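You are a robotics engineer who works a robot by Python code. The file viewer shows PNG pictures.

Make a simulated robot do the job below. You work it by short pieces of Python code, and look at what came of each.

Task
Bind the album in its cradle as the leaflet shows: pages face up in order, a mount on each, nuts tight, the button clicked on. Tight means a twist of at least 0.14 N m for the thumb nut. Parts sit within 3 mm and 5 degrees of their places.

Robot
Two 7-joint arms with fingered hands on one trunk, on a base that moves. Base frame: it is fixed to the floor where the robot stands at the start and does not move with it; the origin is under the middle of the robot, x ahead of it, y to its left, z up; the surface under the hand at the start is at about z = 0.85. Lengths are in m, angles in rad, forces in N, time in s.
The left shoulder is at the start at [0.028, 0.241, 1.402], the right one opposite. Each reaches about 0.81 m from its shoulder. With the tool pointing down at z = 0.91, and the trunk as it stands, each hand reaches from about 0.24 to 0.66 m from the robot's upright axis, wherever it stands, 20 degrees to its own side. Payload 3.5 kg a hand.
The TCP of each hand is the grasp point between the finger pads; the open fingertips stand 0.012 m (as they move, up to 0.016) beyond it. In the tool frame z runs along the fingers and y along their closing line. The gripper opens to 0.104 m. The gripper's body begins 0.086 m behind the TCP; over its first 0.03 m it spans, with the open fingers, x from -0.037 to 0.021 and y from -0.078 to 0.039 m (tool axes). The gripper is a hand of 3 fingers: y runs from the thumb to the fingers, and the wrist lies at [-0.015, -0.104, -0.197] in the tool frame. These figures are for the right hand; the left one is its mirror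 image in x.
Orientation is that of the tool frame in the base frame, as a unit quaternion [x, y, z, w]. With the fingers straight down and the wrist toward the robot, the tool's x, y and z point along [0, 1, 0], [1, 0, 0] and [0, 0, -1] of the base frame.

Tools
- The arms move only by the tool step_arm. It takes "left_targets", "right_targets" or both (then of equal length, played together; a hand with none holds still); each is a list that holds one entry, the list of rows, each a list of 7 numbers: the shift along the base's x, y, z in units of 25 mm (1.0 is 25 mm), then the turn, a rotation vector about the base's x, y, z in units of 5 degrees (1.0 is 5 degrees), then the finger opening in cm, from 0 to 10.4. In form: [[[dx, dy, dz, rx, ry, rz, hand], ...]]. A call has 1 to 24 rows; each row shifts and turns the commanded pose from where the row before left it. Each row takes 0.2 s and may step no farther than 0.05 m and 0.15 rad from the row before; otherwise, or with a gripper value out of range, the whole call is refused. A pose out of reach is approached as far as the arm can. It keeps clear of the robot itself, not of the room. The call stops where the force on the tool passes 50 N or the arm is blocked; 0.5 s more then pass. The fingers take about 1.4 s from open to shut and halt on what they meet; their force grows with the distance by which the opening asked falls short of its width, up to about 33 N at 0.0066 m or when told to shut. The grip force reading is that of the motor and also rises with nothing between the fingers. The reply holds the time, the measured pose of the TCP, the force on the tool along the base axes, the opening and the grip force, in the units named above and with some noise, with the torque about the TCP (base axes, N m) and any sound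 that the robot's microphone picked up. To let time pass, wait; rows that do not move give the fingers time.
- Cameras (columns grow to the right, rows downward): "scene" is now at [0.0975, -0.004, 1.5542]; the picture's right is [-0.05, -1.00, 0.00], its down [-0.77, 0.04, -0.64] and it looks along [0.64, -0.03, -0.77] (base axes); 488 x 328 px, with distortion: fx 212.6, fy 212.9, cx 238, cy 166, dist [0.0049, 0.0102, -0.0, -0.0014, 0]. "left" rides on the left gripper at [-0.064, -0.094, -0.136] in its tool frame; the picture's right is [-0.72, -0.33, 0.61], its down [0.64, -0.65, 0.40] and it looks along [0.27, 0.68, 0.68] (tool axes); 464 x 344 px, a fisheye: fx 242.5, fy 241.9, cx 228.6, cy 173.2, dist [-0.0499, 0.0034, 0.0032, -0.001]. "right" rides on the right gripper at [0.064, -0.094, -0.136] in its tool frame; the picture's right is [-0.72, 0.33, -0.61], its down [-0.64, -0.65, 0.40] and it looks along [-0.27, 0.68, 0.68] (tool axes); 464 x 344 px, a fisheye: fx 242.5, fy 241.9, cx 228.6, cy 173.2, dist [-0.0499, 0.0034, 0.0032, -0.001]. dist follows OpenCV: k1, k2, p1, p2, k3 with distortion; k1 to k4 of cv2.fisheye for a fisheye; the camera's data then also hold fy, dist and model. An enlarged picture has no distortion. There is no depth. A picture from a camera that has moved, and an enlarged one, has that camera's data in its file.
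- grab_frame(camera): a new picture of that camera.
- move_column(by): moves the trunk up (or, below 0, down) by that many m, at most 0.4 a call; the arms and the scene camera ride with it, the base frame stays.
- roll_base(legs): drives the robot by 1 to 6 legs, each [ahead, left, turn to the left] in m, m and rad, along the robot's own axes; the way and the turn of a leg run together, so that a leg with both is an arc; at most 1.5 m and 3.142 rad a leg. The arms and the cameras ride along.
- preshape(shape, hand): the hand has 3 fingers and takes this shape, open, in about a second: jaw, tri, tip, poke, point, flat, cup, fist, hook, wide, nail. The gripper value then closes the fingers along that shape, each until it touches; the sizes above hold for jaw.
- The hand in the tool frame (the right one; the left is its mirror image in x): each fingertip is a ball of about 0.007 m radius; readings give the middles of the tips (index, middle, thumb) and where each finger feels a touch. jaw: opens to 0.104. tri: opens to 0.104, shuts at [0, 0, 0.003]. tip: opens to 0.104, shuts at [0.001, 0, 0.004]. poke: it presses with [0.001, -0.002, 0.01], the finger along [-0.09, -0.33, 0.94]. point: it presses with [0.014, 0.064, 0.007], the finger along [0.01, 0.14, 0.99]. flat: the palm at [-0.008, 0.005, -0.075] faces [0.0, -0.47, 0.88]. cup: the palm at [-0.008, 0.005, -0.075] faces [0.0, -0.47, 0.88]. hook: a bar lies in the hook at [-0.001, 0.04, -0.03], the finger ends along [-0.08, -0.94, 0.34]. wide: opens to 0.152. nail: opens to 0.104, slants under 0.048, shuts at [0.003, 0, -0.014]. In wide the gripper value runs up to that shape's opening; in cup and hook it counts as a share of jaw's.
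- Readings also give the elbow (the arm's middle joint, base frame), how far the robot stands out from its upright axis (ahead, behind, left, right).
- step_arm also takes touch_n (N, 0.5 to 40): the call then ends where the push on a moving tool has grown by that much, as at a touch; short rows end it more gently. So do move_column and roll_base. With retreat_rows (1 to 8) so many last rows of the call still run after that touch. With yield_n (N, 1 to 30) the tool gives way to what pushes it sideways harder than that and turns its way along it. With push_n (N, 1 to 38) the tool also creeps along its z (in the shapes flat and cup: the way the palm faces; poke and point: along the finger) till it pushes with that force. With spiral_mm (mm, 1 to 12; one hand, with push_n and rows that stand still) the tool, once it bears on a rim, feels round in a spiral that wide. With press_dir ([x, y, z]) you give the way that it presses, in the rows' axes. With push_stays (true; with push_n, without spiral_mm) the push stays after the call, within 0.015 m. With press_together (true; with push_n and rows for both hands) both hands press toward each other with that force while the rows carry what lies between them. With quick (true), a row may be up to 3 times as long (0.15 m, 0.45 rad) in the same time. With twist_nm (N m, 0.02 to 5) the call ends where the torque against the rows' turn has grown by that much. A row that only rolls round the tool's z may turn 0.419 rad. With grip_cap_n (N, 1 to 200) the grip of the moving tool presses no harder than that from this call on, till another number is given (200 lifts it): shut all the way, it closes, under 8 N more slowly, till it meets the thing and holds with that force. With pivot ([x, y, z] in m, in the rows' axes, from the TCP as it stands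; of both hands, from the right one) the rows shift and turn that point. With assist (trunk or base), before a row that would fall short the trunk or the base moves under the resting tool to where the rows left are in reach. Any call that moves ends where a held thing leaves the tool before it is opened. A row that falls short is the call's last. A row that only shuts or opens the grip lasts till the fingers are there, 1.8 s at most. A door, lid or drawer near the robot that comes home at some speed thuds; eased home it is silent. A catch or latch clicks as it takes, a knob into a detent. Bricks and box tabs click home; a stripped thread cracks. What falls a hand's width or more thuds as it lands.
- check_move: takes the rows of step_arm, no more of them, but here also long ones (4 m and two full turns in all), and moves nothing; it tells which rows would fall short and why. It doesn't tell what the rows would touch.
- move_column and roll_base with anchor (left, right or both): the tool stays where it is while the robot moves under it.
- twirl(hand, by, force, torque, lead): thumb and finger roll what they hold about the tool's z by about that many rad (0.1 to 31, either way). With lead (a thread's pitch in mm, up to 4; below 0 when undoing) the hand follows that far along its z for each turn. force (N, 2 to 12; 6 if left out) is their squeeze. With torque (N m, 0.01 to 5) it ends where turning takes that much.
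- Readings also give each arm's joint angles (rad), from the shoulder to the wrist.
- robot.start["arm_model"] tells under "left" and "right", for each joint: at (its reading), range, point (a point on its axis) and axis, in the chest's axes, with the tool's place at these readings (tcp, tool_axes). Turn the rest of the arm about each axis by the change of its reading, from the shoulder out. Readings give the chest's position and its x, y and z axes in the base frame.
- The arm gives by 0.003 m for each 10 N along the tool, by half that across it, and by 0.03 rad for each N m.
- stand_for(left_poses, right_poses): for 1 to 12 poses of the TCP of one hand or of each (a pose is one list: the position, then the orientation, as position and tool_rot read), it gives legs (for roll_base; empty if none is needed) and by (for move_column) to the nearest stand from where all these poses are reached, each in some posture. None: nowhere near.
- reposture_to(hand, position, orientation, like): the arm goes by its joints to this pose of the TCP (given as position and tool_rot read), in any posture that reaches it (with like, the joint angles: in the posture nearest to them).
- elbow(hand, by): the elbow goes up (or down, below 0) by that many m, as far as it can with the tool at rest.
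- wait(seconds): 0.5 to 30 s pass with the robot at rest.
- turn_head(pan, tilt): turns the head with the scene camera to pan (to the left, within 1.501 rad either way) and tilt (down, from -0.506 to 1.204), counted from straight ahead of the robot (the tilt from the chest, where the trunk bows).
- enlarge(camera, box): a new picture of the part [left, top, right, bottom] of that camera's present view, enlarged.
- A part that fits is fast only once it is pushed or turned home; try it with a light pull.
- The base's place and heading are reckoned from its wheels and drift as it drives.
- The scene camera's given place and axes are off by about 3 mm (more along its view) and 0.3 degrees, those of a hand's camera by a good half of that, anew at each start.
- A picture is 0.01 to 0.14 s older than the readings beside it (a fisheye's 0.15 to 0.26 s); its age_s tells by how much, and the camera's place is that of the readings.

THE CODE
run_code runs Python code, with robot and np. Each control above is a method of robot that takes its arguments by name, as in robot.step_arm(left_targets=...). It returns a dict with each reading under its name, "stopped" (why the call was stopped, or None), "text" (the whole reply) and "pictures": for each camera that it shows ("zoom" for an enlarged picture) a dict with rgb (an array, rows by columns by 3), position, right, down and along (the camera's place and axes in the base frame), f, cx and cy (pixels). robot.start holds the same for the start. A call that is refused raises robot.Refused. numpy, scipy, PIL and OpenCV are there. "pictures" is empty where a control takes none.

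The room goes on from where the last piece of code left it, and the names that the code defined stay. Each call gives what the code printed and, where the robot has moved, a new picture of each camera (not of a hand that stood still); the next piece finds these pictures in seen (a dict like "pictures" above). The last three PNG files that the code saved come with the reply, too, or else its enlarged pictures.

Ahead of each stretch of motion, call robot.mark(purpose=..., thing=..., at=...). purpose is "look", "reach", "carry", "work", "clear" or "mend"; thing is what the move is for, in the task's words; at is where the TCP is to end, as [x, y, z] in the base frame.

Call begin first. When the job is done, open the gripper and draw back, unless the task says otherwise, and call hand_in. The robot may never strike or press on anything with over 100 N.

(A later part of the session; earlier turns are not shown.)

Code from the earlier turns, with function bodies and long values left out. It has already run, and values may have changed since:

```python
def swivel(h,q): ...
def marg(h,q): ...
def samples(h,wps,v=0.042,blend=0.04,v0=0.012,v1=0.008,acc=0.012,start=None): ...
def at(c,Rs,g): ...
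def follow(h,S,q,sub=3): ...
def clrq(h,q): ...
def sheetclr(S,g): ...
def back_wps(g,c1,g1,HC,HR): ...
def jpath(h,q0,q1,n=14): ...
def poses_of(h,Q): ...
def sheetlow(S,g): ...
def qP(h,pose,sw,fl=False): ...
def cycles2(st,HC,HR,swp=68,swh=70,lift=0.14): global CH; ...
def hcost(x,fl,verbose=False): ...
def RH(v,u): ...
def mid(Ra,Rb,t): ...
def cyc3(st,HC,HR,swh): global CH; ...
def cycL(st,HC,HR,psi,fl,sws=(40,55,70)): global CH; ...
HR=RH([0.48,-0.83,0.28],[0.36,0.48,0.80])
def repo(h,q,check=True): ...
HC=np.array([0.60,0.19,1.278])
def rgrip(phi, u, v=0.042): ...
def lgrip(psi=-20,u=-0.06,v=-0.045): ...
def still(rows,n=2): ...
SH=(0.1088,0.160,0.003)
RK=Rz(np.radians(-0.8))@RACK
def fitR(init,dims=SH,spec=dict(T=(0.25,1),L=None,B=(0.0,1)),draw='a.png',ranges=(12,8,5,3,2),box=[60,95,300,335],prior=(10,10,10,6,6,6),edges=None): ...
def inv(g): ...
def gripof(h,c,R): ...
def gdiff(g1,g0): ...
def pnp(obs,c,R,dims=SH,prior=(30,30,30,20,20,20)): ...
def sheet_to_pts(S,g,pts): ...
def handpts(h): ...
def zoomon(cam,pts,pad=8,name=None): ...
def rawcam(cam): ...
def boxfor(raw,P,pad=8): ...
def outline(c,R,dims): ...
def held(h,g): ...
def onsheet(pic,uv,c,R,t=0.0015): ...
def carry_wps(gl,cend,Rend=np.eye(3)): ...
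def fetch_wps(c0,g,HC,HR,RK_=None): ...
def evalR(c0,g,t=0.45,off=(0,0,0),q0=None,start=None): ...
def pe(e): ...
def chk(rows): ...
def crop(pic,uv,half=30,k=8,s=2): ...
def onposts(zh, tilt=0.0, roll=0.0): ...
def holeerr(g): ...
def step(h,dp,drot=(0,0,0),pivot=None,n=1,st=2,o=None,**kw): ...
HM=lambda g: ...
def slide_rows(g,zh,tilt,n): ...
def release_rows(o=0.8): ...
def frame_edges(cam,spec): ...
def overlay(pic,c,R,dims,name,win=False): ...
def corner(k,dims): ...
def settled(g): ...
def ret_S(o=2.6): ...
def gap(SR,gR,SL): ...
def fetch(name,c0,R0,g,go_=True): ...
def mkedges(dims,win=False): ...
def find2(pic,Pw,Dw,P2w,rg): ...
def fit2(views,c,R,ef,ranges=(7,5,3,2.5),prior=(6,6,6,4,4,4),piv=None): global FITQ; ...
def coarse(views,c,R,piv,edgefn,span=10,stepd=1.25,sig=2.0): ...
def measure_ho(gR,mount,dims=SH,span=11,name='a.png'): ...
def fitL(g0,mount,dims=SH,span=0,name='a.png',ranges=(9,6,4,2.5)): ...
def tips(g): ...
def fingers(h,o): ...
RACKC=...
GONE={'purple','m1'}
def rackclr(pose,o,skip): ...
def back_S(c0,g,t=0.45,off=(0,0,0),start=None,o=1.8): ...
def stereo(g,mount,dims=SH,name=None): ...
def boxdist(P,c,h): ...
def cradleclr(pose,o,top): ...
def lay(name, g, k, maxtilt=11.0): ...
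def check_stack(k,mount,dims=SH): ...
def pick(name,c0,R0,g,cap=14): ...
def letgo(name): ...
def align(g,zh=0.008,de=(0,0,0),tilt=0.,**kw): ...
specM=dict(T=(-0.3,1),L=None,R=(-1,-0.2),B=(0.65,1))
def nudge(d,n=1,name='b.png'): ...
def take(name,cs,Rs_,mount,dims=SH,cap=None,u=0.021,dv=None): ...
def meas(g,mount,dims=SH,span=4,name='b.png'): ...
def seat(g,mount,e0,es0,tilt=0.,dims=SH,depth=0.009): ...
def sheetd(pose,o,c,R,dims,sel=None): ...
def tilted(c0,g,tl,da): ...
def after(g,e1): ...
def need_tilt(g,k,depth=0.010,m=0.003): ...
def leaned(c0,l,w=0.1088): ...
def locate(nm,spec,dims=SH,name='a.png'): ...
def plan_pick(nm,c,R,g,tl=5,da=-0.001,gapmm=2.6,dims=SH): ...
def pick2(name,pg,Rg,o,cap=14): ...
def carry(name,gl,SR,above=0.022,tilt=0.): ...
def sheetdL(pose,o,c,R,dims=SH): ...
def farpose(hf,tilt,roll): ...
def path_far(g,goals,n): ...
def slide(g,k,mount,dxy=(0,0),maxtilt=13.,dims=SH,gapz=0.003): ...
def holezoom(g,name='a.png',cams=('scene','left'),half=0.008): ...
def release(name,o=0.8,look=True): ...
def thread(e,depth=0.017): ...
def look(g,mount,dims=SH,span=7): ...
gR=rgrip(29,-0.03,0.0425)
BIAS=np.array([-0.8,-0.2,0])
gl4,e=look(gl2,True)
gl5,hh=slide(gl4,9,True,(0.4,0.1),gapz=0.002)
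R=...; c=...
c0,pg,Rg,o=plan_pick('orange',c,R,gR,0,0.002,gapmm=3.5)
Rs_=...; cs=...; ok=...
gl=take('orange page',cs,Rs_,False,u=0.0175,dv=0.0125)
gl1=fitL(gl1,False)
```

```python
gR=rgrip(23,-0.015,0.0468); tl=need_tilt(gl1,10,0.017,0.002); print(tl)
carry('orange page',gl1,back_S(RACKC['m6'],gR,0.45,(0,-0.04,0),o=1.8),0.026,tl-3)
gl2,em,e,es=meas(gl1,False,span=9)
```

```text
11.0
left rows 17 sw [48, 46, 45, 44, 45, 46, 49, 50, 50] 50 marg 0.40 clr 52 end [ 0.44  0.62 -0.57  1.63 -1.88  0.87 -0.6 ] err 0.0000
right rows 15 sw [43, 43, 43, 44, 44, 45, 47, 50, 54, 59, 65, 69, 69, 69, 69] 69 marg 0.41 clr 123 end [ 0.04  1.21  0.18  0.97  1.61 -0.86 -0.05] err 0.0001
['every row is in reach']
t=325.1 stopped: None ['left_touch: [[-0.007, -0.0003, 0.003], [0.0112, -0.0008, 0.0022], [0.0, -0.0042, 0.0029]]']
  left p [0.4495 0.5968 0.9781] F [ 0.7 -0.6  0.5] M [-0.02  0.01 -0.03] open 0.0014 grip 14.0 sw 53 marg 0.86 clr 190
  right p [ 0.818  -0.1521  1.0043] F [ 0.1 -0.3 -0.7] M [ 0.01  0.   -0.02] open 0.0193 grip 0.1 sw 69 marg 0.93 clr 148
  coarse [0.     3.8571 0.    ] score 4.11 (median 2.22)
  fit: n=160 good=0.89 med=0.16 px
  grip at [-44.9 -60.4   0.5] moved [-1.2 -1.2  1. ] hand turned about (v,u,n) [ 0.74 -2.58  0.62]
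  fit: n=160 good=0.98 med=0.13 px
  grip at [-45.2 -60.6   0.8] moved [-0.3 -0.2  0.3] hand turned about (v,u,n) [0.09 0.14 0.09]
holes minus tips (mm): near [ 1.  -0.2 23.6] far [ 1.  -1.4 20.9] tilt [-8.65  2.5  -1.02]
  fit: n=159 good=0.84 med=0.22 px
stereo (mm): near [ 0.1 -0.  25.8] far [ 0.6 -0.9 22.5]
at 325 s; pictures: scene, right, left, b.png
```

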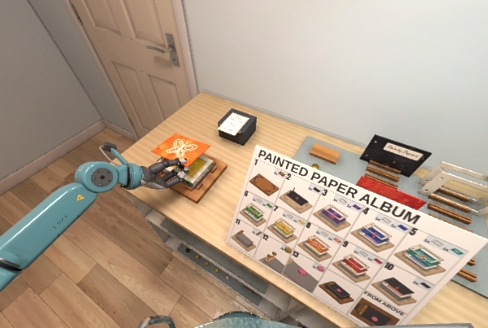

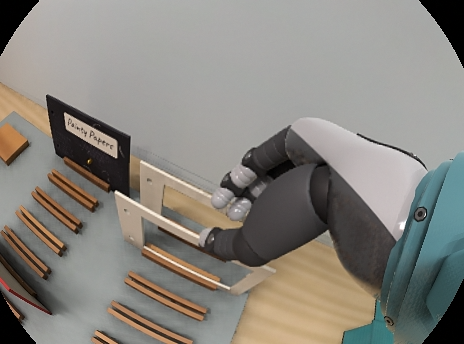

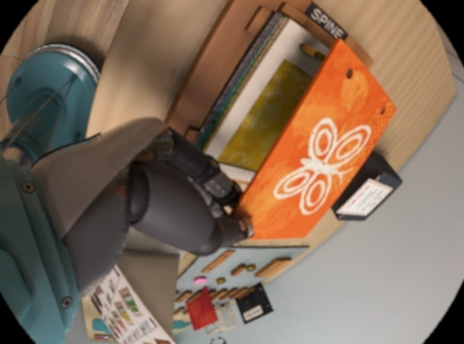

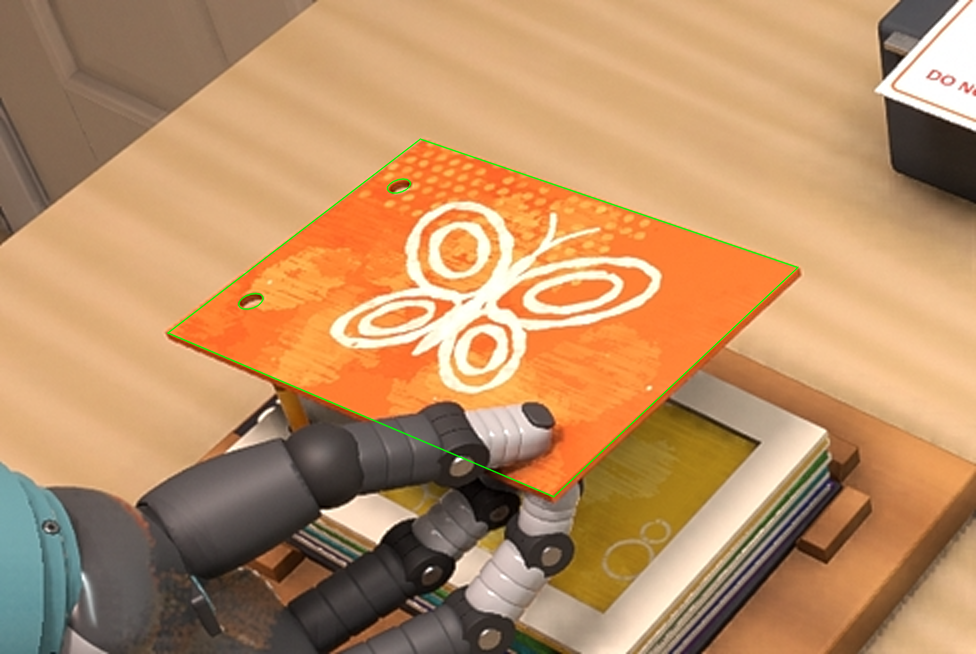

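```python
def seat(g,mount,e0,es0,k,dims=SH,depth=0.017,tilt=None):
    de=((es0-e0)/2).mean(0)-BIAS; de[2]=0; tilt=tilt or need_tilt(g,k,depth,0.002); print('  tilt',tilt)
    align(g,0.007,de,tilt); g,em,e,es=meas(g,mount,dims,name='a.png'); em=em-BIAS
    if np.abs(em[:,:2]).max()>2.5 or np.abs(e-es)[:,:2].max()>3 or em[:,2].min()<2: print('look first'); return g,em
    thread(em,depth); return look(g,mount,dims)
gl4,e=seat(gl2,False,e,es,10)
```

```text
tilt 10.0
t=326.2 stopped: None ['left_touch: [[-0.0057, 0.0, 0.0025], [0.011, -0.0003, 0.002], [0.0011, -0.0029, 0.0024]]']
  left p [0.4483 0.5983 0.9625] F [-0.5 -0.   0.6] M [-0.04  0.    0.  ] open 0.0014 grip 14.1 sw 52 marg 0.91 clr 190
  coarse [-1.1429 -0.     -1.1429] score 4.43 (median 2.51)
  fit: n=160 good=0.92 med=0.14 px
  grip at [-45.8 -60.1   0.8] moved [-0.6  0.5  0. ] hand turned about (v,u,n) [ 0.76 -0.22  0.38]
  fit: n=160 good=0.93 med=0.13 px
  grip at [-45.9 -60.1   0.8] moved [-0.1  0.1 -0. ] hand turned about (v,u,n) [-0.01 -0.01 -0.04]
holes minus tips (mm): near [0.1 0.  4.1] far [ 0.1 -0.6  3.7] tilt [-10.71   0.46  -0.64]
  fit: n=159 good=0.74 med=0.33 px
stereo (mm): near [-0.3  0.4  5.8] far [0.2 0.2 5.1]
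t=328.0 stopped: None ['left_touch: [[-0.0059, -0.0005, 0.0029], [0.0106, -0.001, 0.0019], [0.0009, -0.0027, 0.0024]]']
  left p [0.4498 0.5973 0.9417] F [ 0.1 -0.2  0.3] M [0.01 0.04 0.05] open 0.0014 grip 14.5 sw 51 marg 0.97 clr 188
  coarse [ 0. -1.  0.] score 4.36 (median 2.19)
  fit: n=160 good=0.87 med=0.14 px
  grip at [-44.4 -60.5  -0.2] moved [ 1.5 -0.5 -1. ] hand turned about (v,u,n) [0.08 0.32 0.14]
  fit: n=160 good=0.94 med=0.13 px
  grip at [-43.9 -60.3  -0.6] moved [ 0.4  0.2 -0.4] hand turned about (v,u,n) [-0.1  -0.21 -0.09]
holes minus tips (mm): near [ -1.5  -0.5 -16. ] far [ -1.5  -0.4 -16. ] tilt [-11.03   0.07  -0.07]
at 328 s; pictures: scene, left, a.png, b.png
```

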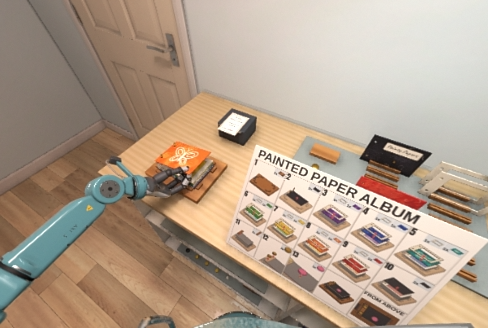

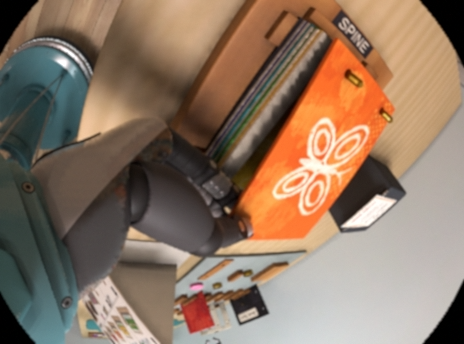

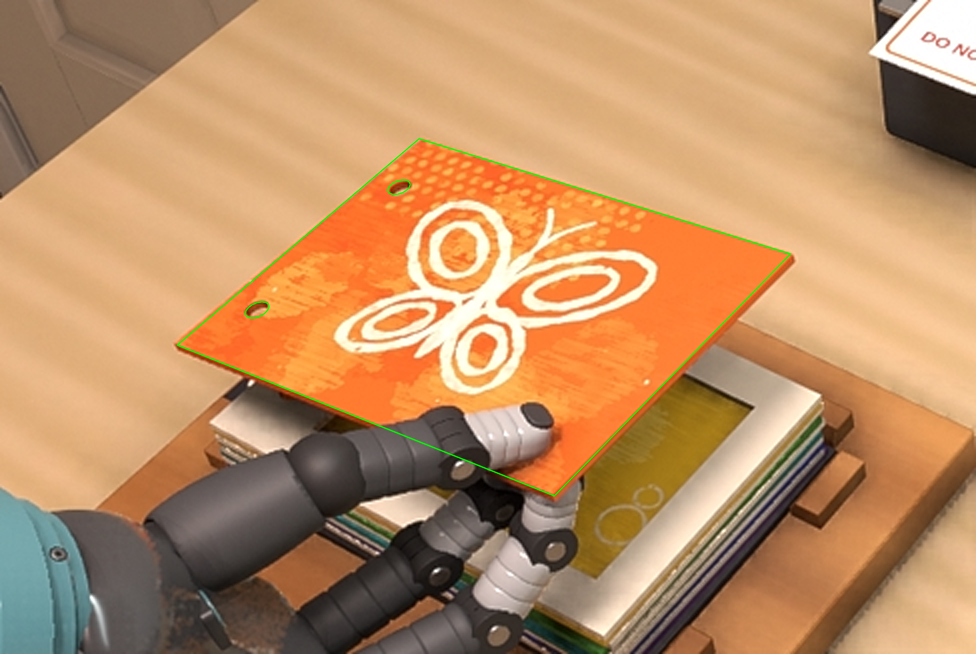

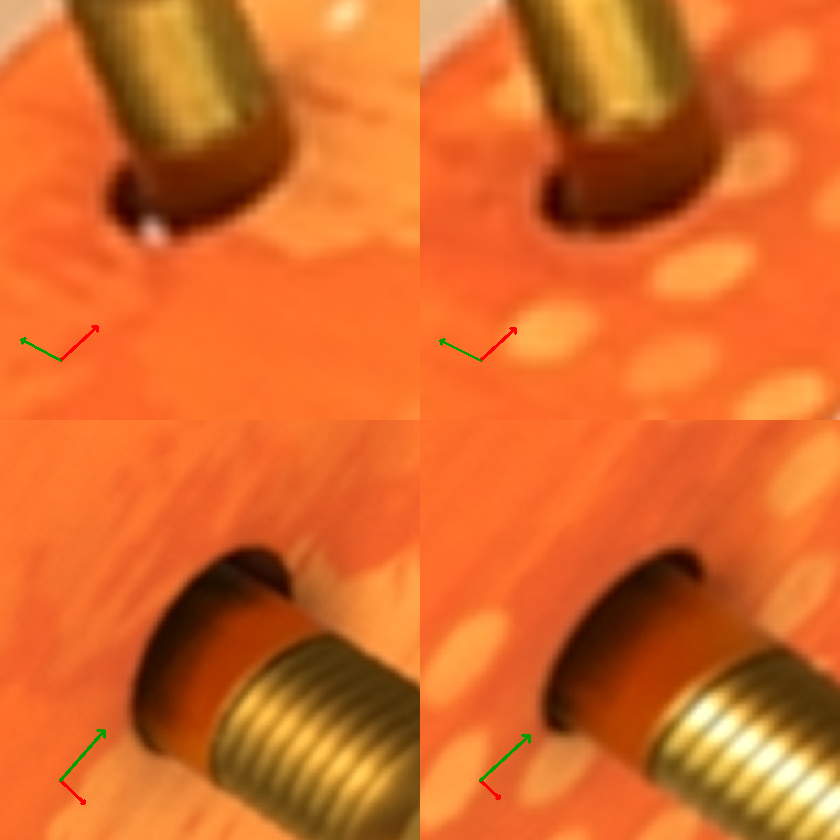

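```python
gl5,hh=slide(gl4,10,False,(0.3,-0.3),maxtilt=14.,gapz=0.002)
if hh<10: release('orange page'); check_stack(10,False); c,R=locate('m6',specM,name='b.png')
```

```text
slide: holes to 0.9123 (stack 0.9060) tilt 14.0
t=329.2 stopped: None ['left_touch: [[-0.0059, -0.0001, 0.0032], [0.0109, -0.0008, 0.0018], [0.0013, -0.0028, 0.0023]]']
  left p [0.4503 0.5984 0.9421] F [0.5 0.2 0.8] M [-0.04  0.    0.  ] open 0.0015 grip 14.1 sw 51 marg 1.00 clr 188
  coarse [1.2857 0.     0.    ] score 4.23 (median 2.28)
  fit: n=160 good=0.95 med=0.14 px
  grip at [-44.4 -61.1  -1.6] moved [-0.5 -0.8 -1. ] hand turned about (v,u,n) [-0.69  0.13 -0.23]
  fit: n=160 good=0.96 med=0.13 px
  grip at [-44.3 -61.1  -1.7] moved [ 0.1  0.  -0.1] hand turned about (v,u,n) [ 0.01 -0.05 -0.02]
holes minus tips (mm): near [ -0.9   0.7 -19.1] far [ -0.9   0.9 -19.2] tilt [-13.06   0.11   0.03]
  holes over the stack (mm) [7.2 7.1]
t=330.2 stopped: None []
  left p [0.4502 0.5985 0.942 ] F [-0.4 -0.5  0.3] M [ 0.03 -0.01 -0.01] open 0.0047 grip 0.0 sw 51 marg 1.00 clr 188
t=331.5 stopped: None []
  left p [0.423  0.5662 0.9421] F [-0.1 -0.6  0.6] M [0.   0.02 0.03] open 0.0078 grip 0.1 sw 53 marg 0.82 clr 158
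  fit: n=159 good=0.75 med=0.25 px
  on the stack: off [-1.5 -0.9  1.5] [ 0.67 -1.92  0.54]
[np.float64(0.8), np.float64(0.69), np.float64(0.89), np.float64(0.37), np.float64(0.22)]
m6 [ 0.8155 -0.1357  0.9144] moved [-2.  -0.7  0.9] [-0.52  0.72 -0.26]
at 332 s; pictures: scene, left, a.png, c.png, b.png
```

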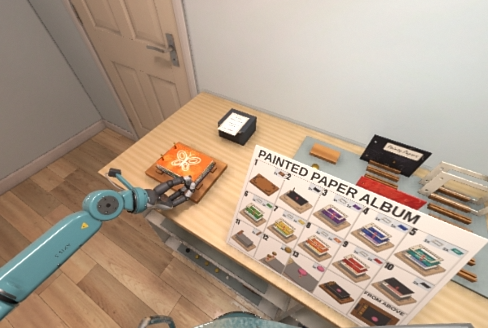

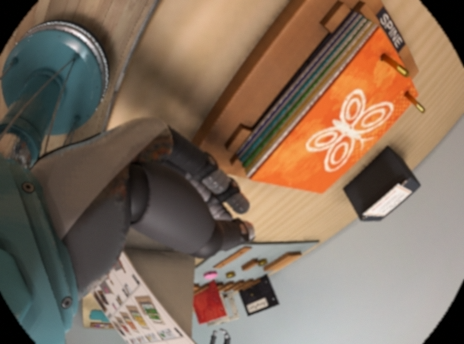

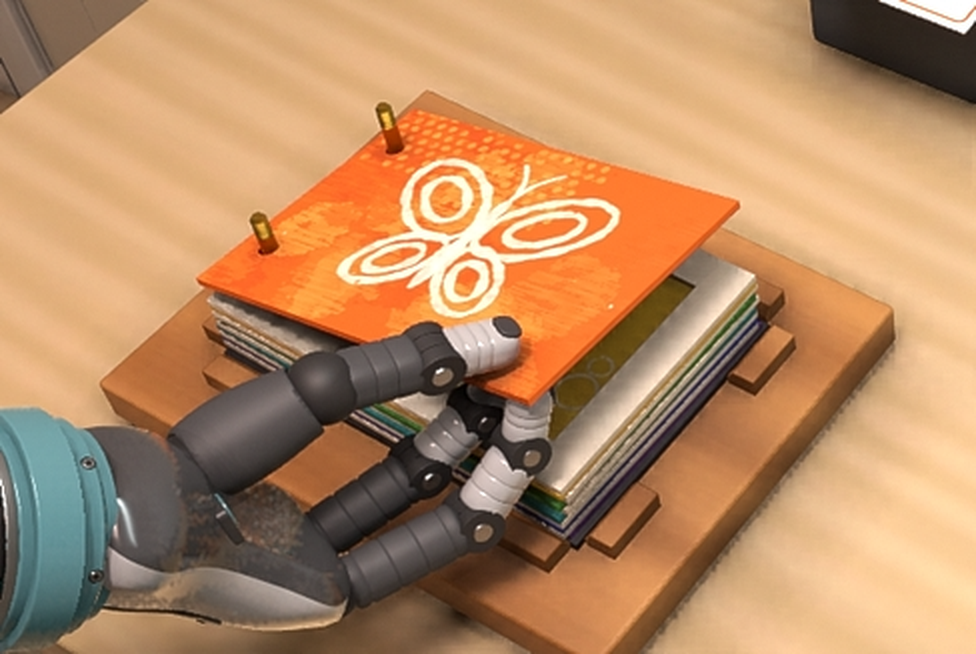

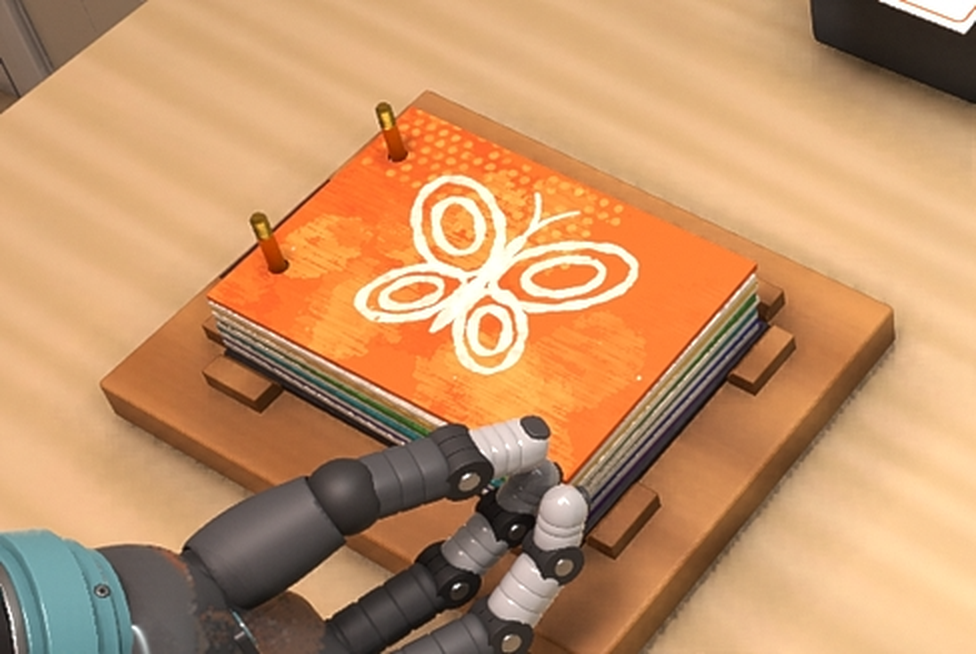

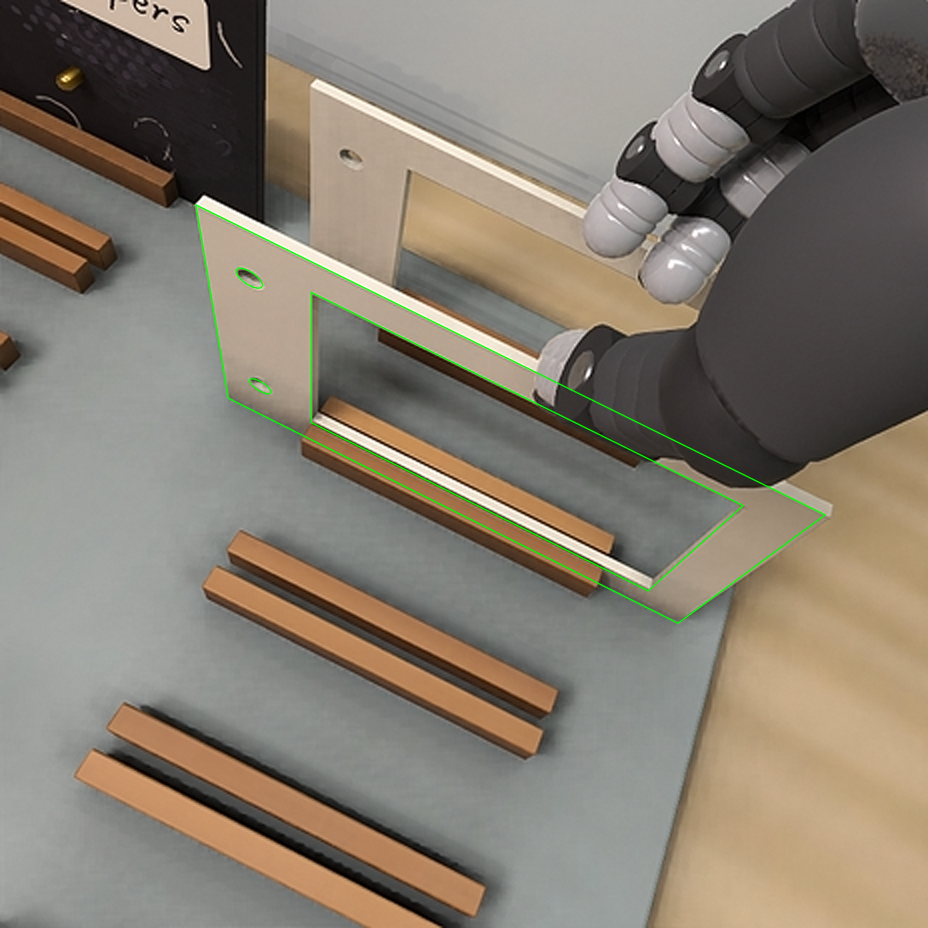

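```python
c0,pg,Rg,o=plan_pick('m6',c,R,gR,3,-0.0005,gapmm=3.5)
ok=pick2('mount',pg,Rg,o); print(ok)
if ok:
    GONE.add('m6'); ok=fetch('mount',c0,RK,gR); print(ok)
    if ok: cs,Rs_=measure_ho(gR,True)
```

```text
open 1.8 far/thumb [4.3 8.5] [('m7', np.float64(11.1)), ('cover', np.float64(117.7))]
right rows 5 sw [69, 69, 69, 68, 67] 67 marg 0.91 clr 139 end [ 0.01  1.13  0.21  0.95  1.63 -0.77 -0.16] err 0.0001
t=332.9 stopped: None []
  right p [ 0.8132 -0.1515  0.9638] F [ 0.4 -1.1  0.4] M [ 0.01 -0.01 -0.03] open 0.0193 grip 0.1 sw 67 marg 0.93 clr 140
  off target mm [-0.9  1.2 -1.1]
t=334.7 stopped: None ['right_touch: [[0.0059, 0.0017, 0.0037], [-0.0112, 0.0009, 0.0035], [0.0003, -0.0019, 0.0031]]']
  right p [ 0.8132 -0.1517  0.9638] F [ 0.5 -0.9  0.7] M [-0.02 -0.05 -0.02] open 0.0002 grip 14.2 sw 67 marg 0.93 clr 140
True
right rows 17 sw [68, 71, 67, 59, 52, 50, 50, 52, 53] 53 marg 0.38 clr 134 end [-0.31  1.05  0.79  2.14  1.85 -0.97  1.6 ] err 0.0000
left rows 17 sw [54, 54, 52, 50, 48, 47, 48, 49, 50] 50 marg 0.46 clr 54 end [ 1.01  0.13 -1.05  1.82 -2.29  0.83 -0.98] err 0.0000
  sheet-leaflet 0.090 sheet-left 0.043
['every row is in reach']
t=338.7 stopped: None ['right_touch: [[0.0065, 0.0005, 0.0029], [-0.0103, 0.0011, 0.003], [-0.0001, -0.0019, 0.003]]']
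  left p [0.5386 0.249  1.2182] F [0.2 0.4 0.5] M [ 0.01 -0.01 -0.01] open 0.0266 grip 0.0 sw 50 marg 0.53 clr 60
  right p [0.6185 0.141  1.2804] F [ 0.1  0.5 -0.6] M [ 0.01 -0.02  0.02] open 0.0002 grip 13.8 sw 53 marg 0.38 clr 136
True
  coarse [-2.25 -1.   -1.  ] score 4.58 (median 1.73)
  fit: n=238 good=0.79 med=0.15 px
  at hand-over [-0.9  2.  -1.1] [-2.11 -0.56 -0.97]
  grip at [ 51.5 -16.    0.4] moved [1.  0.6 0.4] hand turned about (v,u,n) [-0.57 -2.58  0.05]
at 339 s; pictures: scene, right, left, a.png
```

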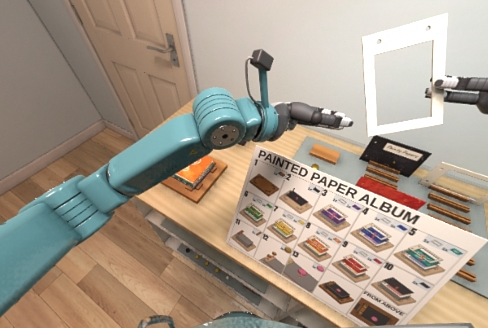

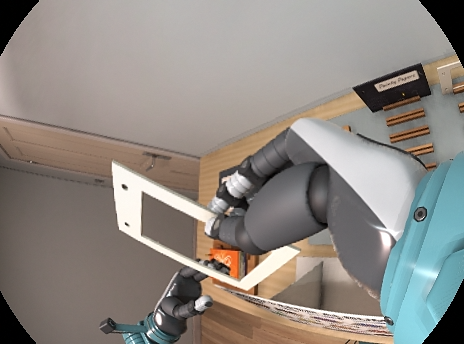

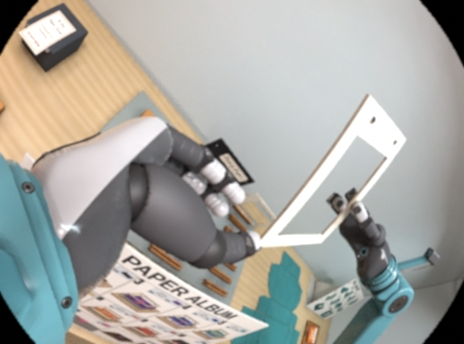

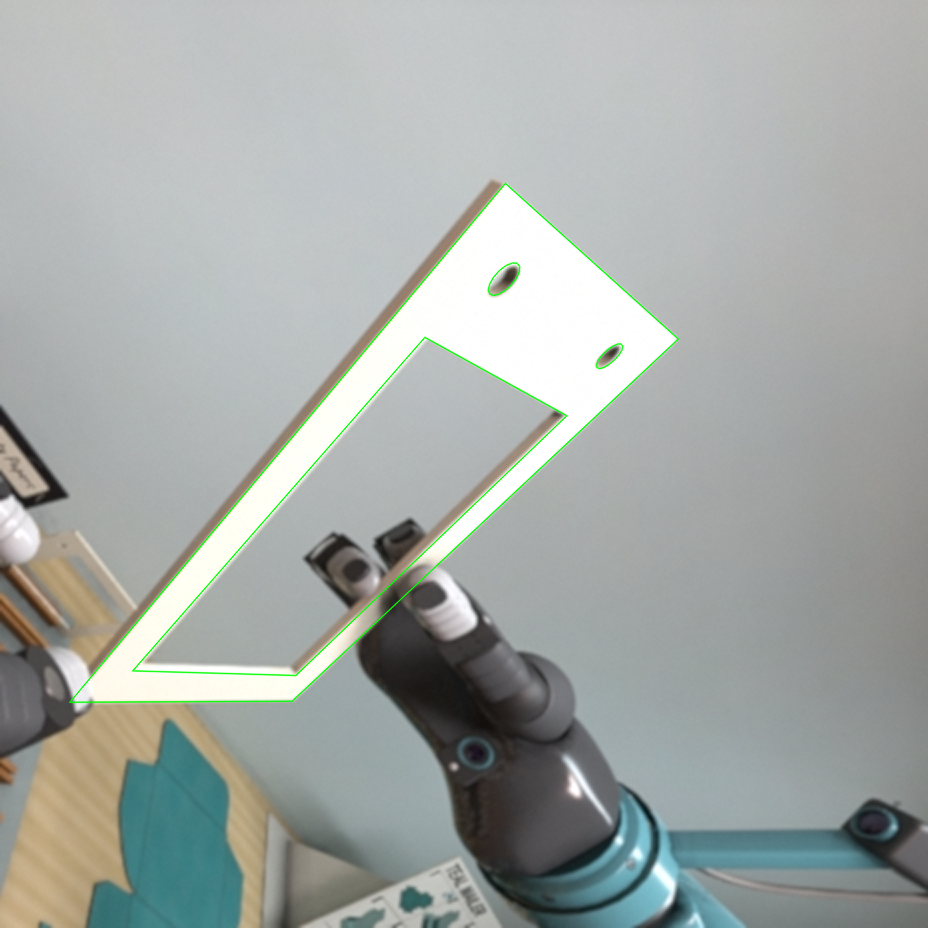

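```python
gl=take('mount',cs,Rs_,True,u=0.0175,dv=0.0088); letgo('mount'); gl1=fitL(gl,True,span=9,name=None); gl1=fitL(gl1,True); tips(gl1)
g=rgrip(35,-0.055,0.0425); e1=evalR(RACKC['red'],g,0.45,(0,-0.04,0)); print(pe(e1)); q,st=after(g,e1)
for ph2,u2 in [(18,-0.005),(24,0.0),(24,0.015)]:
    g2=rgrip(ph2,u2,0.0468); e2=evalR(RACKC['m7'],g2,0.45,(0,-0.04,0),q0=q,start=st); print('  m7',ph2,u2,pe(e2)); q2,st2=after(g2,e2)
    for ph3,u3 in [(30,-0.025),(38,-0.025)]:
        print('      cover',ph3,pe(evalR(RACKC['cover'],rgrip(ph3,u3,0.043),0.45,(0,-0.04,0),q0=q2,start=st2)))
```

```text
left rows 5 sw [50, 50, 50, 49, 49] 49 marg 0.39 clr 61 end [ 1.03 -0.01 -1.08  1.71 -2.32  0.84 -0.96] err 0.0000
t=340.2 stopped: None ['right_touch: [[0.0065, 0.002, 0.0026], [-0.0105, 0.0012, 0.0027], [0.0002, -0.0023, 0.0033]]']
  left p [0.5546 0.2052 1.2173] F [-0.1 -0.1 -0.6] M [ 0.01 -0.02  0.05] open 0.0192 grip 0.0 sw 49 marg 0.39 clr 64
  off target mm (v,u,n) [-0.2  0.6 -0.8]
t=342.0 stopped: None ['left_touch: [[-0.0056, 0.0005, 0.0035], [0.0103, -0.0003, 0.0024], [0.0005, -0.003, 0.0023]]', 'right_touch: [[0.0064, 0.0008, 0.0029], [-0.0108, 0.0006, 0.0029], [-0.0006, -0.0023, 0.0032]]']
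  left p [0.5547 0.2048 1.2173] F [ 0.2 -0.9  0.7] M [-0.01 -0.    0.02] open 0.0 grip 9.5 sw 49 marg 0.39 clr 65
t=344.4 stopped: None ['left_touch: [[-0.0057, 0.0004, 0.0039], [0.0104, 0.0011, 0.0045], [0.0001, -0.0024, 0.003]]']
  right p [0.6257 0.1101 1.2837] F [-0.4 -0.4  0.6] M [0.   0.   0.01] open 0.02 grip 0.1 sw 49 marg 0.45 clr 145
  coarse [-1.2857 -2.5714  0.    ] score 4.51 (median 1.76)
  fit: n=238 good=0.77 med=0.15 px
  grip at [-49.8 -59.5   0.8] moved [-0.5  1.6  0.8] hand turned about (v,u,n) [ 0.68  2.43 -0.93]
  fit: n=238 good=0.77 med=0.16 px
  grip at [-50.  -59.5   1. ] moved [-0.2 -0.   0.2] hand turned about (v,u,n) [0.02 0.05 0.  ]
  tips in sheet axes (mm) [[-44.5, -55.1, -4.3], [-50.3, -71.5, -5.0], [-47.0, -61.0, 9.4]]
marg 0.32 clr 51 sheet 86 sw pick 58 ho 42 j2max 1.02 elbow>1.87 rows (13, 17)
  m7 18 -0.005 marg 0.00 clr 92 sheet 90 sw pick 62 ho 99 j2max 1.89 elbow>0.53 rows (16, 17)
      cover 30 marg 0.00 clr 76 sheet 90 sw pick 82 ho 92 j2max 1.89 elbow>0.85 rows (14, 17)
      cover 38 marg 0.00 clr 71 sheet 90 sw pick 83 ho 88 j2max 1.94 elbow>0.73 rows (13, 17)
  m7 24 0.0 marg 0.00 clr 81 sheet 90 sw pick 51 ho 96 j2max 1.93 elbow>0.24 rows (16, 17)
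      cover 30 marg 0.00 clr 86 sheet 90 sw pick 92 ho 92 j2max 1.89 elbow>0.85 rows (14, 17)
      cover 38 marg 0.00 clr 79 sheet 90 sw pick 93 ho 88 j2max 1.94 elbow>0.73 rows (14, 17)
  m7 24 0.015 marg 0.00 clr 83 sheet 90 sw pick 58 ho 96 j2max 1.90 elbow>0.48 rows (16, 18)
      cover 30 marg 0.00 clr 83 sheet 90 sw pick 88 ho 92 j2max 1.89 elbow>0.85 rows (14, 17)
      cover 38 marg 0.00 clr 76 sheet 90 sw pick 89 ho 88 j2max 1.94 elbow>0.73 rows (14, 17)
at 344 s; pictures: scene, right, left, a.png
```

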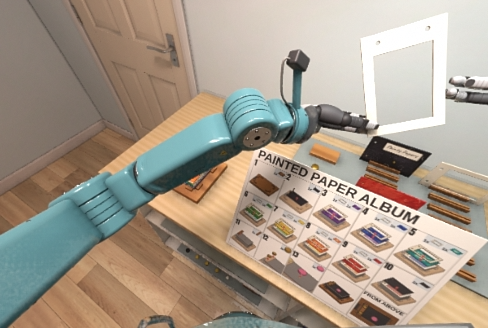

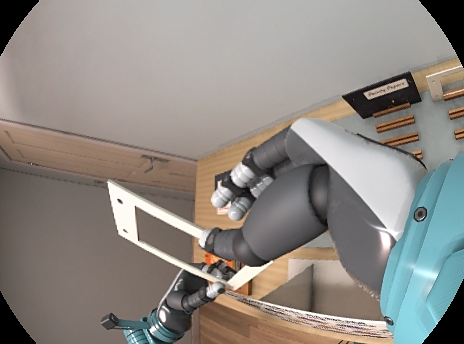

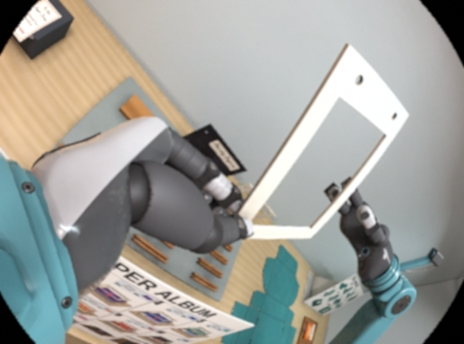

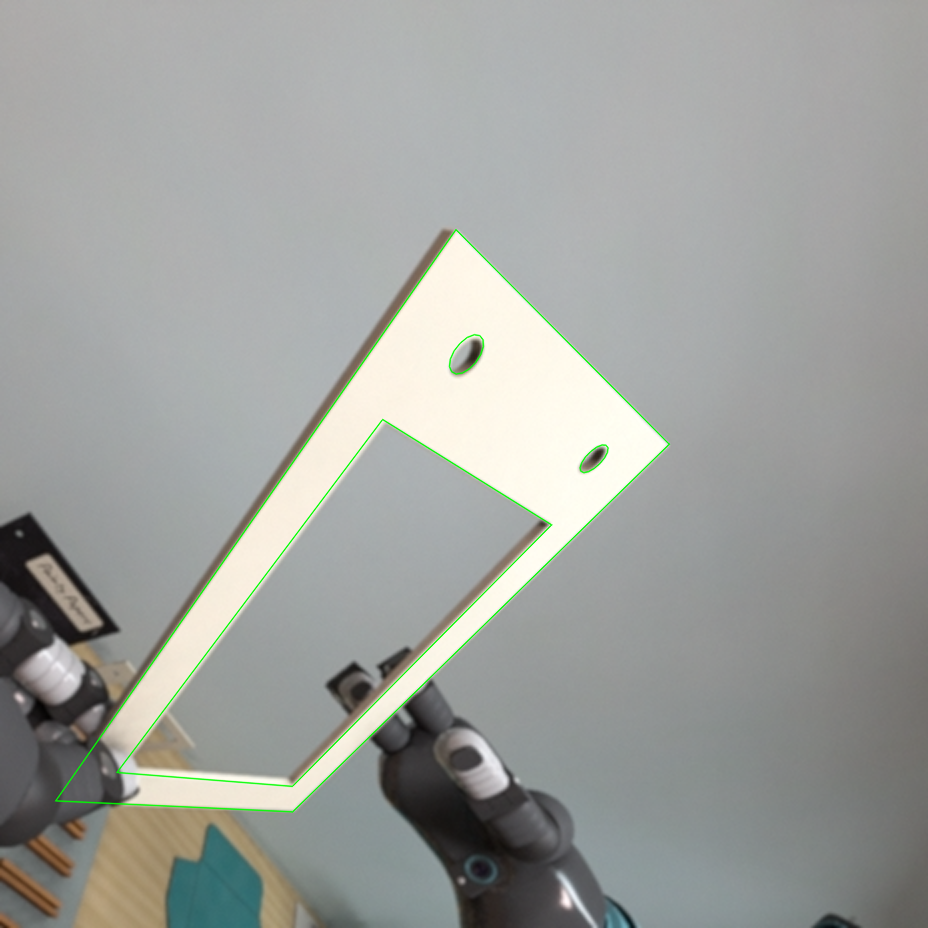

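```python
import time
def farplan(nm,phi,u,v,tl,pm,t,cm,t2,lift,start,q0,o=1.8,c0=None,step=2):
    c0=RACKC[nm] if c0 is None else c0; g=rgrip(phi,u,v); pg,Rg=tilted(c0,g,tl,0.); p0,R0=start
    S1_=samples('right',[(np.array(pm),mid(Rg,R0,t),o),(pg+[-0.012,0,0.075],mid(Rg,R0,0.05),o),(pg+[0,0,0.04],Rg,o)],blend=0.06,start=start); Q1=follow('right',S1_,q0,step)
    Q2=follow('right',samples('right',[(pg,Rg)],start=(pg+[0,0,0.04],Rg)),Q1[-1],1); gs=settled(g)
    S3=samples('right',[(pg+[0,0,lift],Rg),at(np.array(cm),mid(RK,HR,t2),gs),at(HC,HR,gs)],start=(pg,Rg),blend=0.02,v0=0.008); Q3=follow('right',S3,Q2[-1],step); Q=np.vstack([Q1,Q2,Q3])
    return dict(m=min(marg('right',x) for x in Q),c=min(clrq('right',x) for x in Q),swp=swivel('right',Q2[-1]),swh=swivel('right',Q3[-1]),sh=sheetclr(S3,g),rows=(len(Q1),len(Q3)),q=Q3[-1],j2=Q[:,1].max(),el=Q[:,3].min(),S1=S1_,S3=S3,g=g,pg=pg,Rg=Rg)
t0=time.time(); gRed=rgrip(42,-0.055,0.0425); e1=evalR(RACKC['red'],gRed,0.45,(0,-0.04,0)); print(pe(e1)); q,st=after(gRed,e1)
for phi,u,tl in [(24,0,0),(24,0,6),(30,0,8),(35,0.01,10),(20,0.0,10)]:
  for pm,cm in [((0.68,-0.05,1.15),(0.69,-0.04,1.10)),((0.66,-0.10,1.12),(0.66,-0.07,1.10))]:
    e2=farplan('m7',phi,u,0.0468,tl,pm,0.45,cm,0.35,0.04,st,q); print(phi,u,tl,pm,pe(e2))
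print(time.time()-t0)
```

```text
marg 0.28 clr 58 sheet 86 sw pick 53 ho 39 j2max 1.01 elbow>1.80 rows (12, 17)
24 0 0 (0.68, -0.05, 1.15) marg 0.20 clr 80 sheet 79 sw pick 42 ho 59 j2max 1.27 elbow>0.24 rows (16, 17)
24 0 0 (0.66, -0.1, 1.12) marg 0.20 clr 80 sheet 74 sw pick 41 ho 60 j2max 1.24 elbow>0.24 rows (16, 17)
24 0 6 (0.68, -0.05, 1.15) marg 0.36 clr 80 sheet 79 sw pick 48 ho 56 j2max 1.18 elbow>0.59 rows (17, 17)
24 0 6 (0.66, -0.1, 1.12) marg 0.36 clr 79 sheet 74 sw pick 46 ho 57 j2max 1.16 elbow>0.59 rows (16, 17)
30 0 8 (0.68, -0.05, 1.15) marg 0.33 clr 74 sheet 79 sw pick 36 ho 53 j2max 1.10 elbow>0.36 rows (16, 17)
30 0 8 (0.66, -0.1, 1.12) marg 0.33 clr 73 sheet 73 sw pick 34 ho 54 j2max 1.09 elbow>0.36 rows (16, 17)
35 0.01 10 (0.68, -0.05, 1.15) marg 0.09 clr 73 sheet 78 sw pick -156 ho 52 j2max 1.05 elbow>0.13 rows (16, 17)
35 0.01 10 (0.66, -0.1, 1.12) marg 0.09 clr 73 sheet 73 sw pick -157 ho 54 j2max 1.04 elbow>0.12 rows (16, 17)
20 0.0 10 (0.68, -0.05, 1.15) marg 0.36 clr 80 sheet 80 sw pick 53 ho 56 j2max 1.17 elbow>0.80 rows (17, 17)
20 0.0 10 (0.66, -0.1, 1.12) marg 0.36 clr 79 sheet 74 sw pick 51 ho 57 j2max 1.16 elbow>0.80 rows (17, 17)
4.312273025512695
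at 344 s; pictures: none, as the robot has not moved
```

```python
e2=farplan('m7',24,0,0.0468,7,(0.68,-0.05,1.15),0.45,(0.69,-0.04,1.10),0.35,0.04,st,q); print(pe(e2)); q2,st2=after(e2['g'],e2)
for phi,u,tl in [(30,-0.025,0),(38,-0.025,5),(45,-0.025,5),(38,-0.05,5)]:
  for pm,cm in [((0.70,0.0,1.15),(0.72,0.03,1.08)),((0.68,-0.08,1.10),(0.70,-0.02,1.08))]:
    e3=farplan('cover',phi,u,0.043,tl,pm,0.35,cm,0.25,0.04,st2,q2); print(phi,u,tl,pm,pe(e3))
```

```text
marg 0.36 clr 80 sheet 79 sw pick 48 ho 55 j2max 1.17 elbow>0.62 rows (17, 17)
30 -0.025 0 (0.7, 0.0, 1.15) marg 0.30 clr 50 sheet 83 sw pick 59 ho 58 j2max 1.43 elbow>0.85 rows (15, 17)
30 -0.025 0 (0.68, -0.08, 1.1) marg 0.30 clr 41 sheet 80 sw pick 53 ho 56 j2max 1.26 elbow>0.85 rows (16, 17)
38 -0.025 5 (0.7, 0.0, 1.15) marg 0.25 clr 37 sheet 82 sw pick 49 ho 57 j2max 1.17 elbow>0.82 rows (15, 17)
38 -0.025 5 (0.68, -0.08, 1.1) marg 0.25 clr 31 sheet 79 sw pick 43 ho 51 j2max 1.05 elbow>0.82 rows (16, 17)
45 -0.025 5 (0.7, 0.0, 1.15) marg 0.20 clr 22 sheet 82 sw pick 39 ho 56 j2max 1.06 elbow>0.66 rows (14, 17)
45 -0.025 5 (0.68, -0.08, 1.1) marg 0.20 clr 16 sheet 79 sw pick 34 ho 49 j2max 1.05 elbow>0.66 rows (16, 17)
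38 -0.05 5 (0.7, 0.0, 1.15) marg 0.24 clr 43 sheet 83 sw pick 47 ho 57 j2max 1.14 elbow>0.75 rows (15, 17)
38 -0.05 5 (0.68, -0.08, 1.1) marg 0.24 clr 36 sheet 80 sw pick 42 ho 50 j2max 1.05 elbow>0.75 rows (16, 17)
at 344 s; pictures: none, as the robot has not moved
```

```python
gR=gRed; tl=need_tilt(gl1,11,0.017,0.002); print(tl)
carry('mount',gl1,back_S(RACKC['red'],gR,0.45,(0,-0.04,0),o=2.0),0.016,tl-0.5)
gl2,em,e,es=meas(gl1,True,span=9)
```

```text
10.0
left rows 17 sw [49, 47, 45, 44, 45, 46, 49, 50, 49] 49 marg 0.42 clr 52 end [ 0.43  0.62 -0.54  1.58 -1.76  0.9  -0.68] err 0.0001
right rows 12 sw [49, 48, 47, 47, 47, 47, 49, 51, 52, 53, 53, 53] 53 marg 0.46 clr 62 end [-0.47  0.69  0.69  1.89  1.26 -0.89  0.47] err 0.0000
['every row is in reach']
t=348.5 stopped: None ['left_touch: [[-0.0063, 0.0012, 0.0033], [0.0108, 0.0008, 0.0041], [-0.0001, -0.0024, 0.0035]]']
  left p [0.4454 0.599  0.9704] F [-0.4  0.3  0.1] M [-0.03 -0.04 -0.01] open 0.0 grip 10.2 sw 54 marg 0.93 clr 190
  right p [ 0.6701 -0.0014  1.0001] F [0.2 0.2 0.5] M [ 0.   -0.01 -0.01] open 0.02 grip 0.1 sw 53 marg 0.63 clr 62
  coarse [0. 0. 0.] score 4.60 (median 2.21)
  fit: n=229 good=0.70 med=0.25 px
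  grip at [-49.7 -59.1   0.6] moved [ 0.3  0.4 -0.4] hand turned about (v,u,n) [ 0.41  0.62 -0.6 ]
  fit: n=230 good=0.73 med=0.26 px
  grip at [-49.6 -59.1   0.5] moved [ 0.1  0.  -0.1] hand turned about (v,u,n) [-0.04 -0.09 -0.02]
holes minus tips (mm): near [-1.9  0.5 13.8] far [-1.9  1.4 14.3] tilt [-10.25  -0.59   0.72]
  fit: n=212 good=0.65 med=0.36 px
stereo (mm): near [-0.8  1.  14.5] far [ 0.1  2.2 14.7]
at 349 s; pictures: scene, right, left, b.png
```

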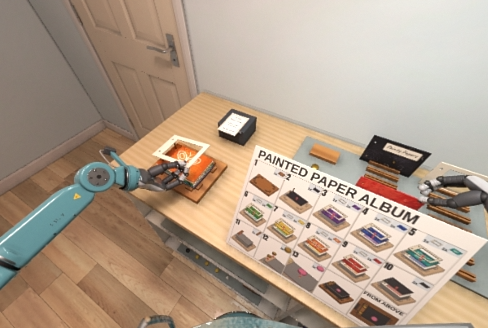

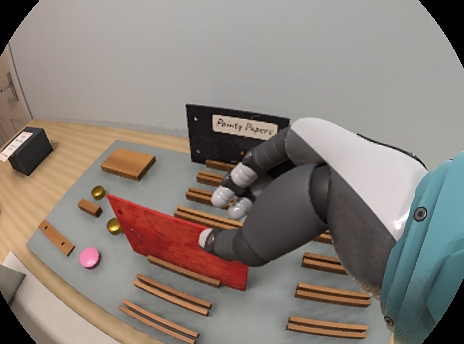

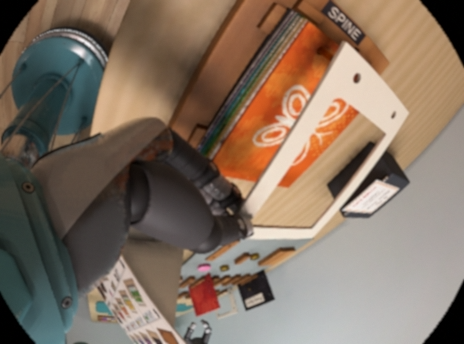

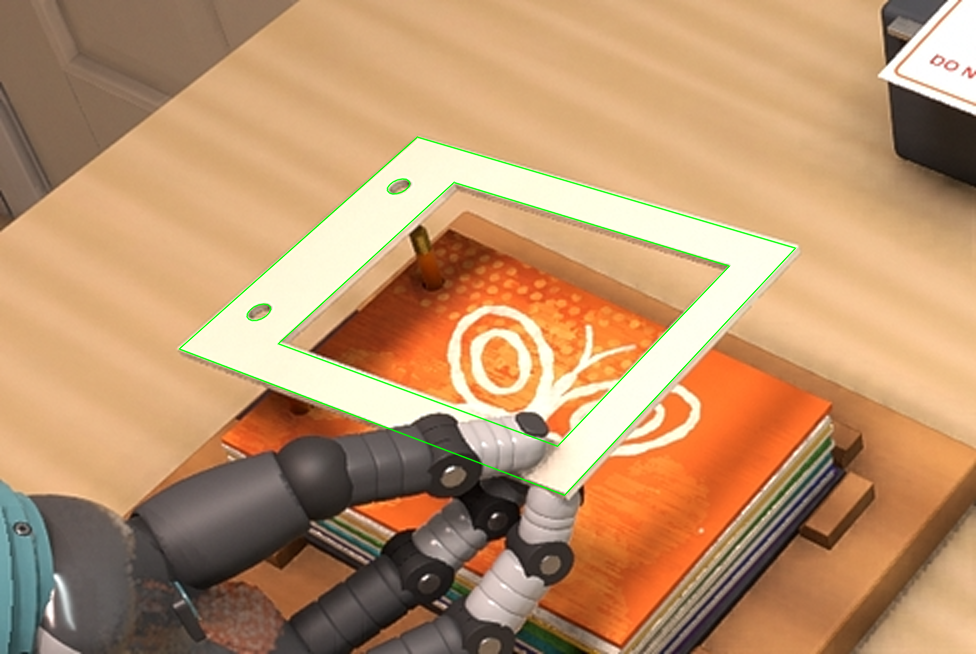

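```python
gl4,e=seat(gl2,True,e,es,11,depth=0.019)
```

```text
tilt 11.0
t=349.4 stopped: None ['left_touch: [[-0.0061, 0.0013, 0.0038], [0.0107, 0.0006, 0.0043], [-0.0003, -0.0021, 0.003]]']
  left p [0.4435 0.5978 0.9654] F [-0.5 -0.6  0.1] M [-0.02 -0.01  0.01] open 0.0 grip 10.4 sw 54 marg 0.95 clr 190
  coarse [-0.     -0.     -0.5714] score 5.05 (median 2.84)
  fit: n=234 good=0.73 med=0.23 px
  grip at [-50.3 -58.9   0.6] moved [-0.8  0.2  0.1] hand turned about (v,u,n) [0.   0.   0.02]
  fit: n=234 good=0.71 med=0.24 px
  grip at [-50.4 -58.9   0.6] moved [-0.1  0.   0. ] hand turned about (v,u,n) [ 0.02  0.02 -0.01]
holes minus tips (mm): near [-1.5 -1.4  7.4] far [-1.5 -1.3  7.3] tilt [-10.75   0.07   0.  ]
  fit: n=211 good=0.67 med=0.32 px
stereo (mm): near [-1.5 -1.   8.7] far [-0.6 -0.6  8.1]
t=351.4 stopped: None ['left_touch: [[-0.005, -0.0003, 0.0039], [0.0111, 0.0008, 0.0052], [0.0005, -0.0034, 0.0028]]']
  left p [0.4439 0.5981 0.9386] F [-0.6 -2.4  0.1] M [-0.03  0.02 -0.02] open 0.0 grip 10.3 sw 54 marg 1.02 clr 191
  coarse [ 4. -1.  0.] score 4.86 (median 2.51)
  fit: n=232 good=0.75 med=0.25 px
  grip at [-49.6 -59.4  -0.5] moved [ 0.8 -0.5 -1.1] hand turned about (v,u,n) [-3.25  0.63  0.23]
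  fit: n=233 good=0.75 med=0.21 px
  grip at [-49.4 -59.4  -0.7] moved [ 0.3  0.1 -0.3] hand turned about (v,u,n) [-0.02 -0.12 -0.02]
holes minus tips (mm): near [ -0.8   0.5 -11.2] far [ -0.8  -0.  -10.6] tilt [-7.66 -0.52 -0.58]
at 351 s; pictures: scene, left, a.png, b.png
```

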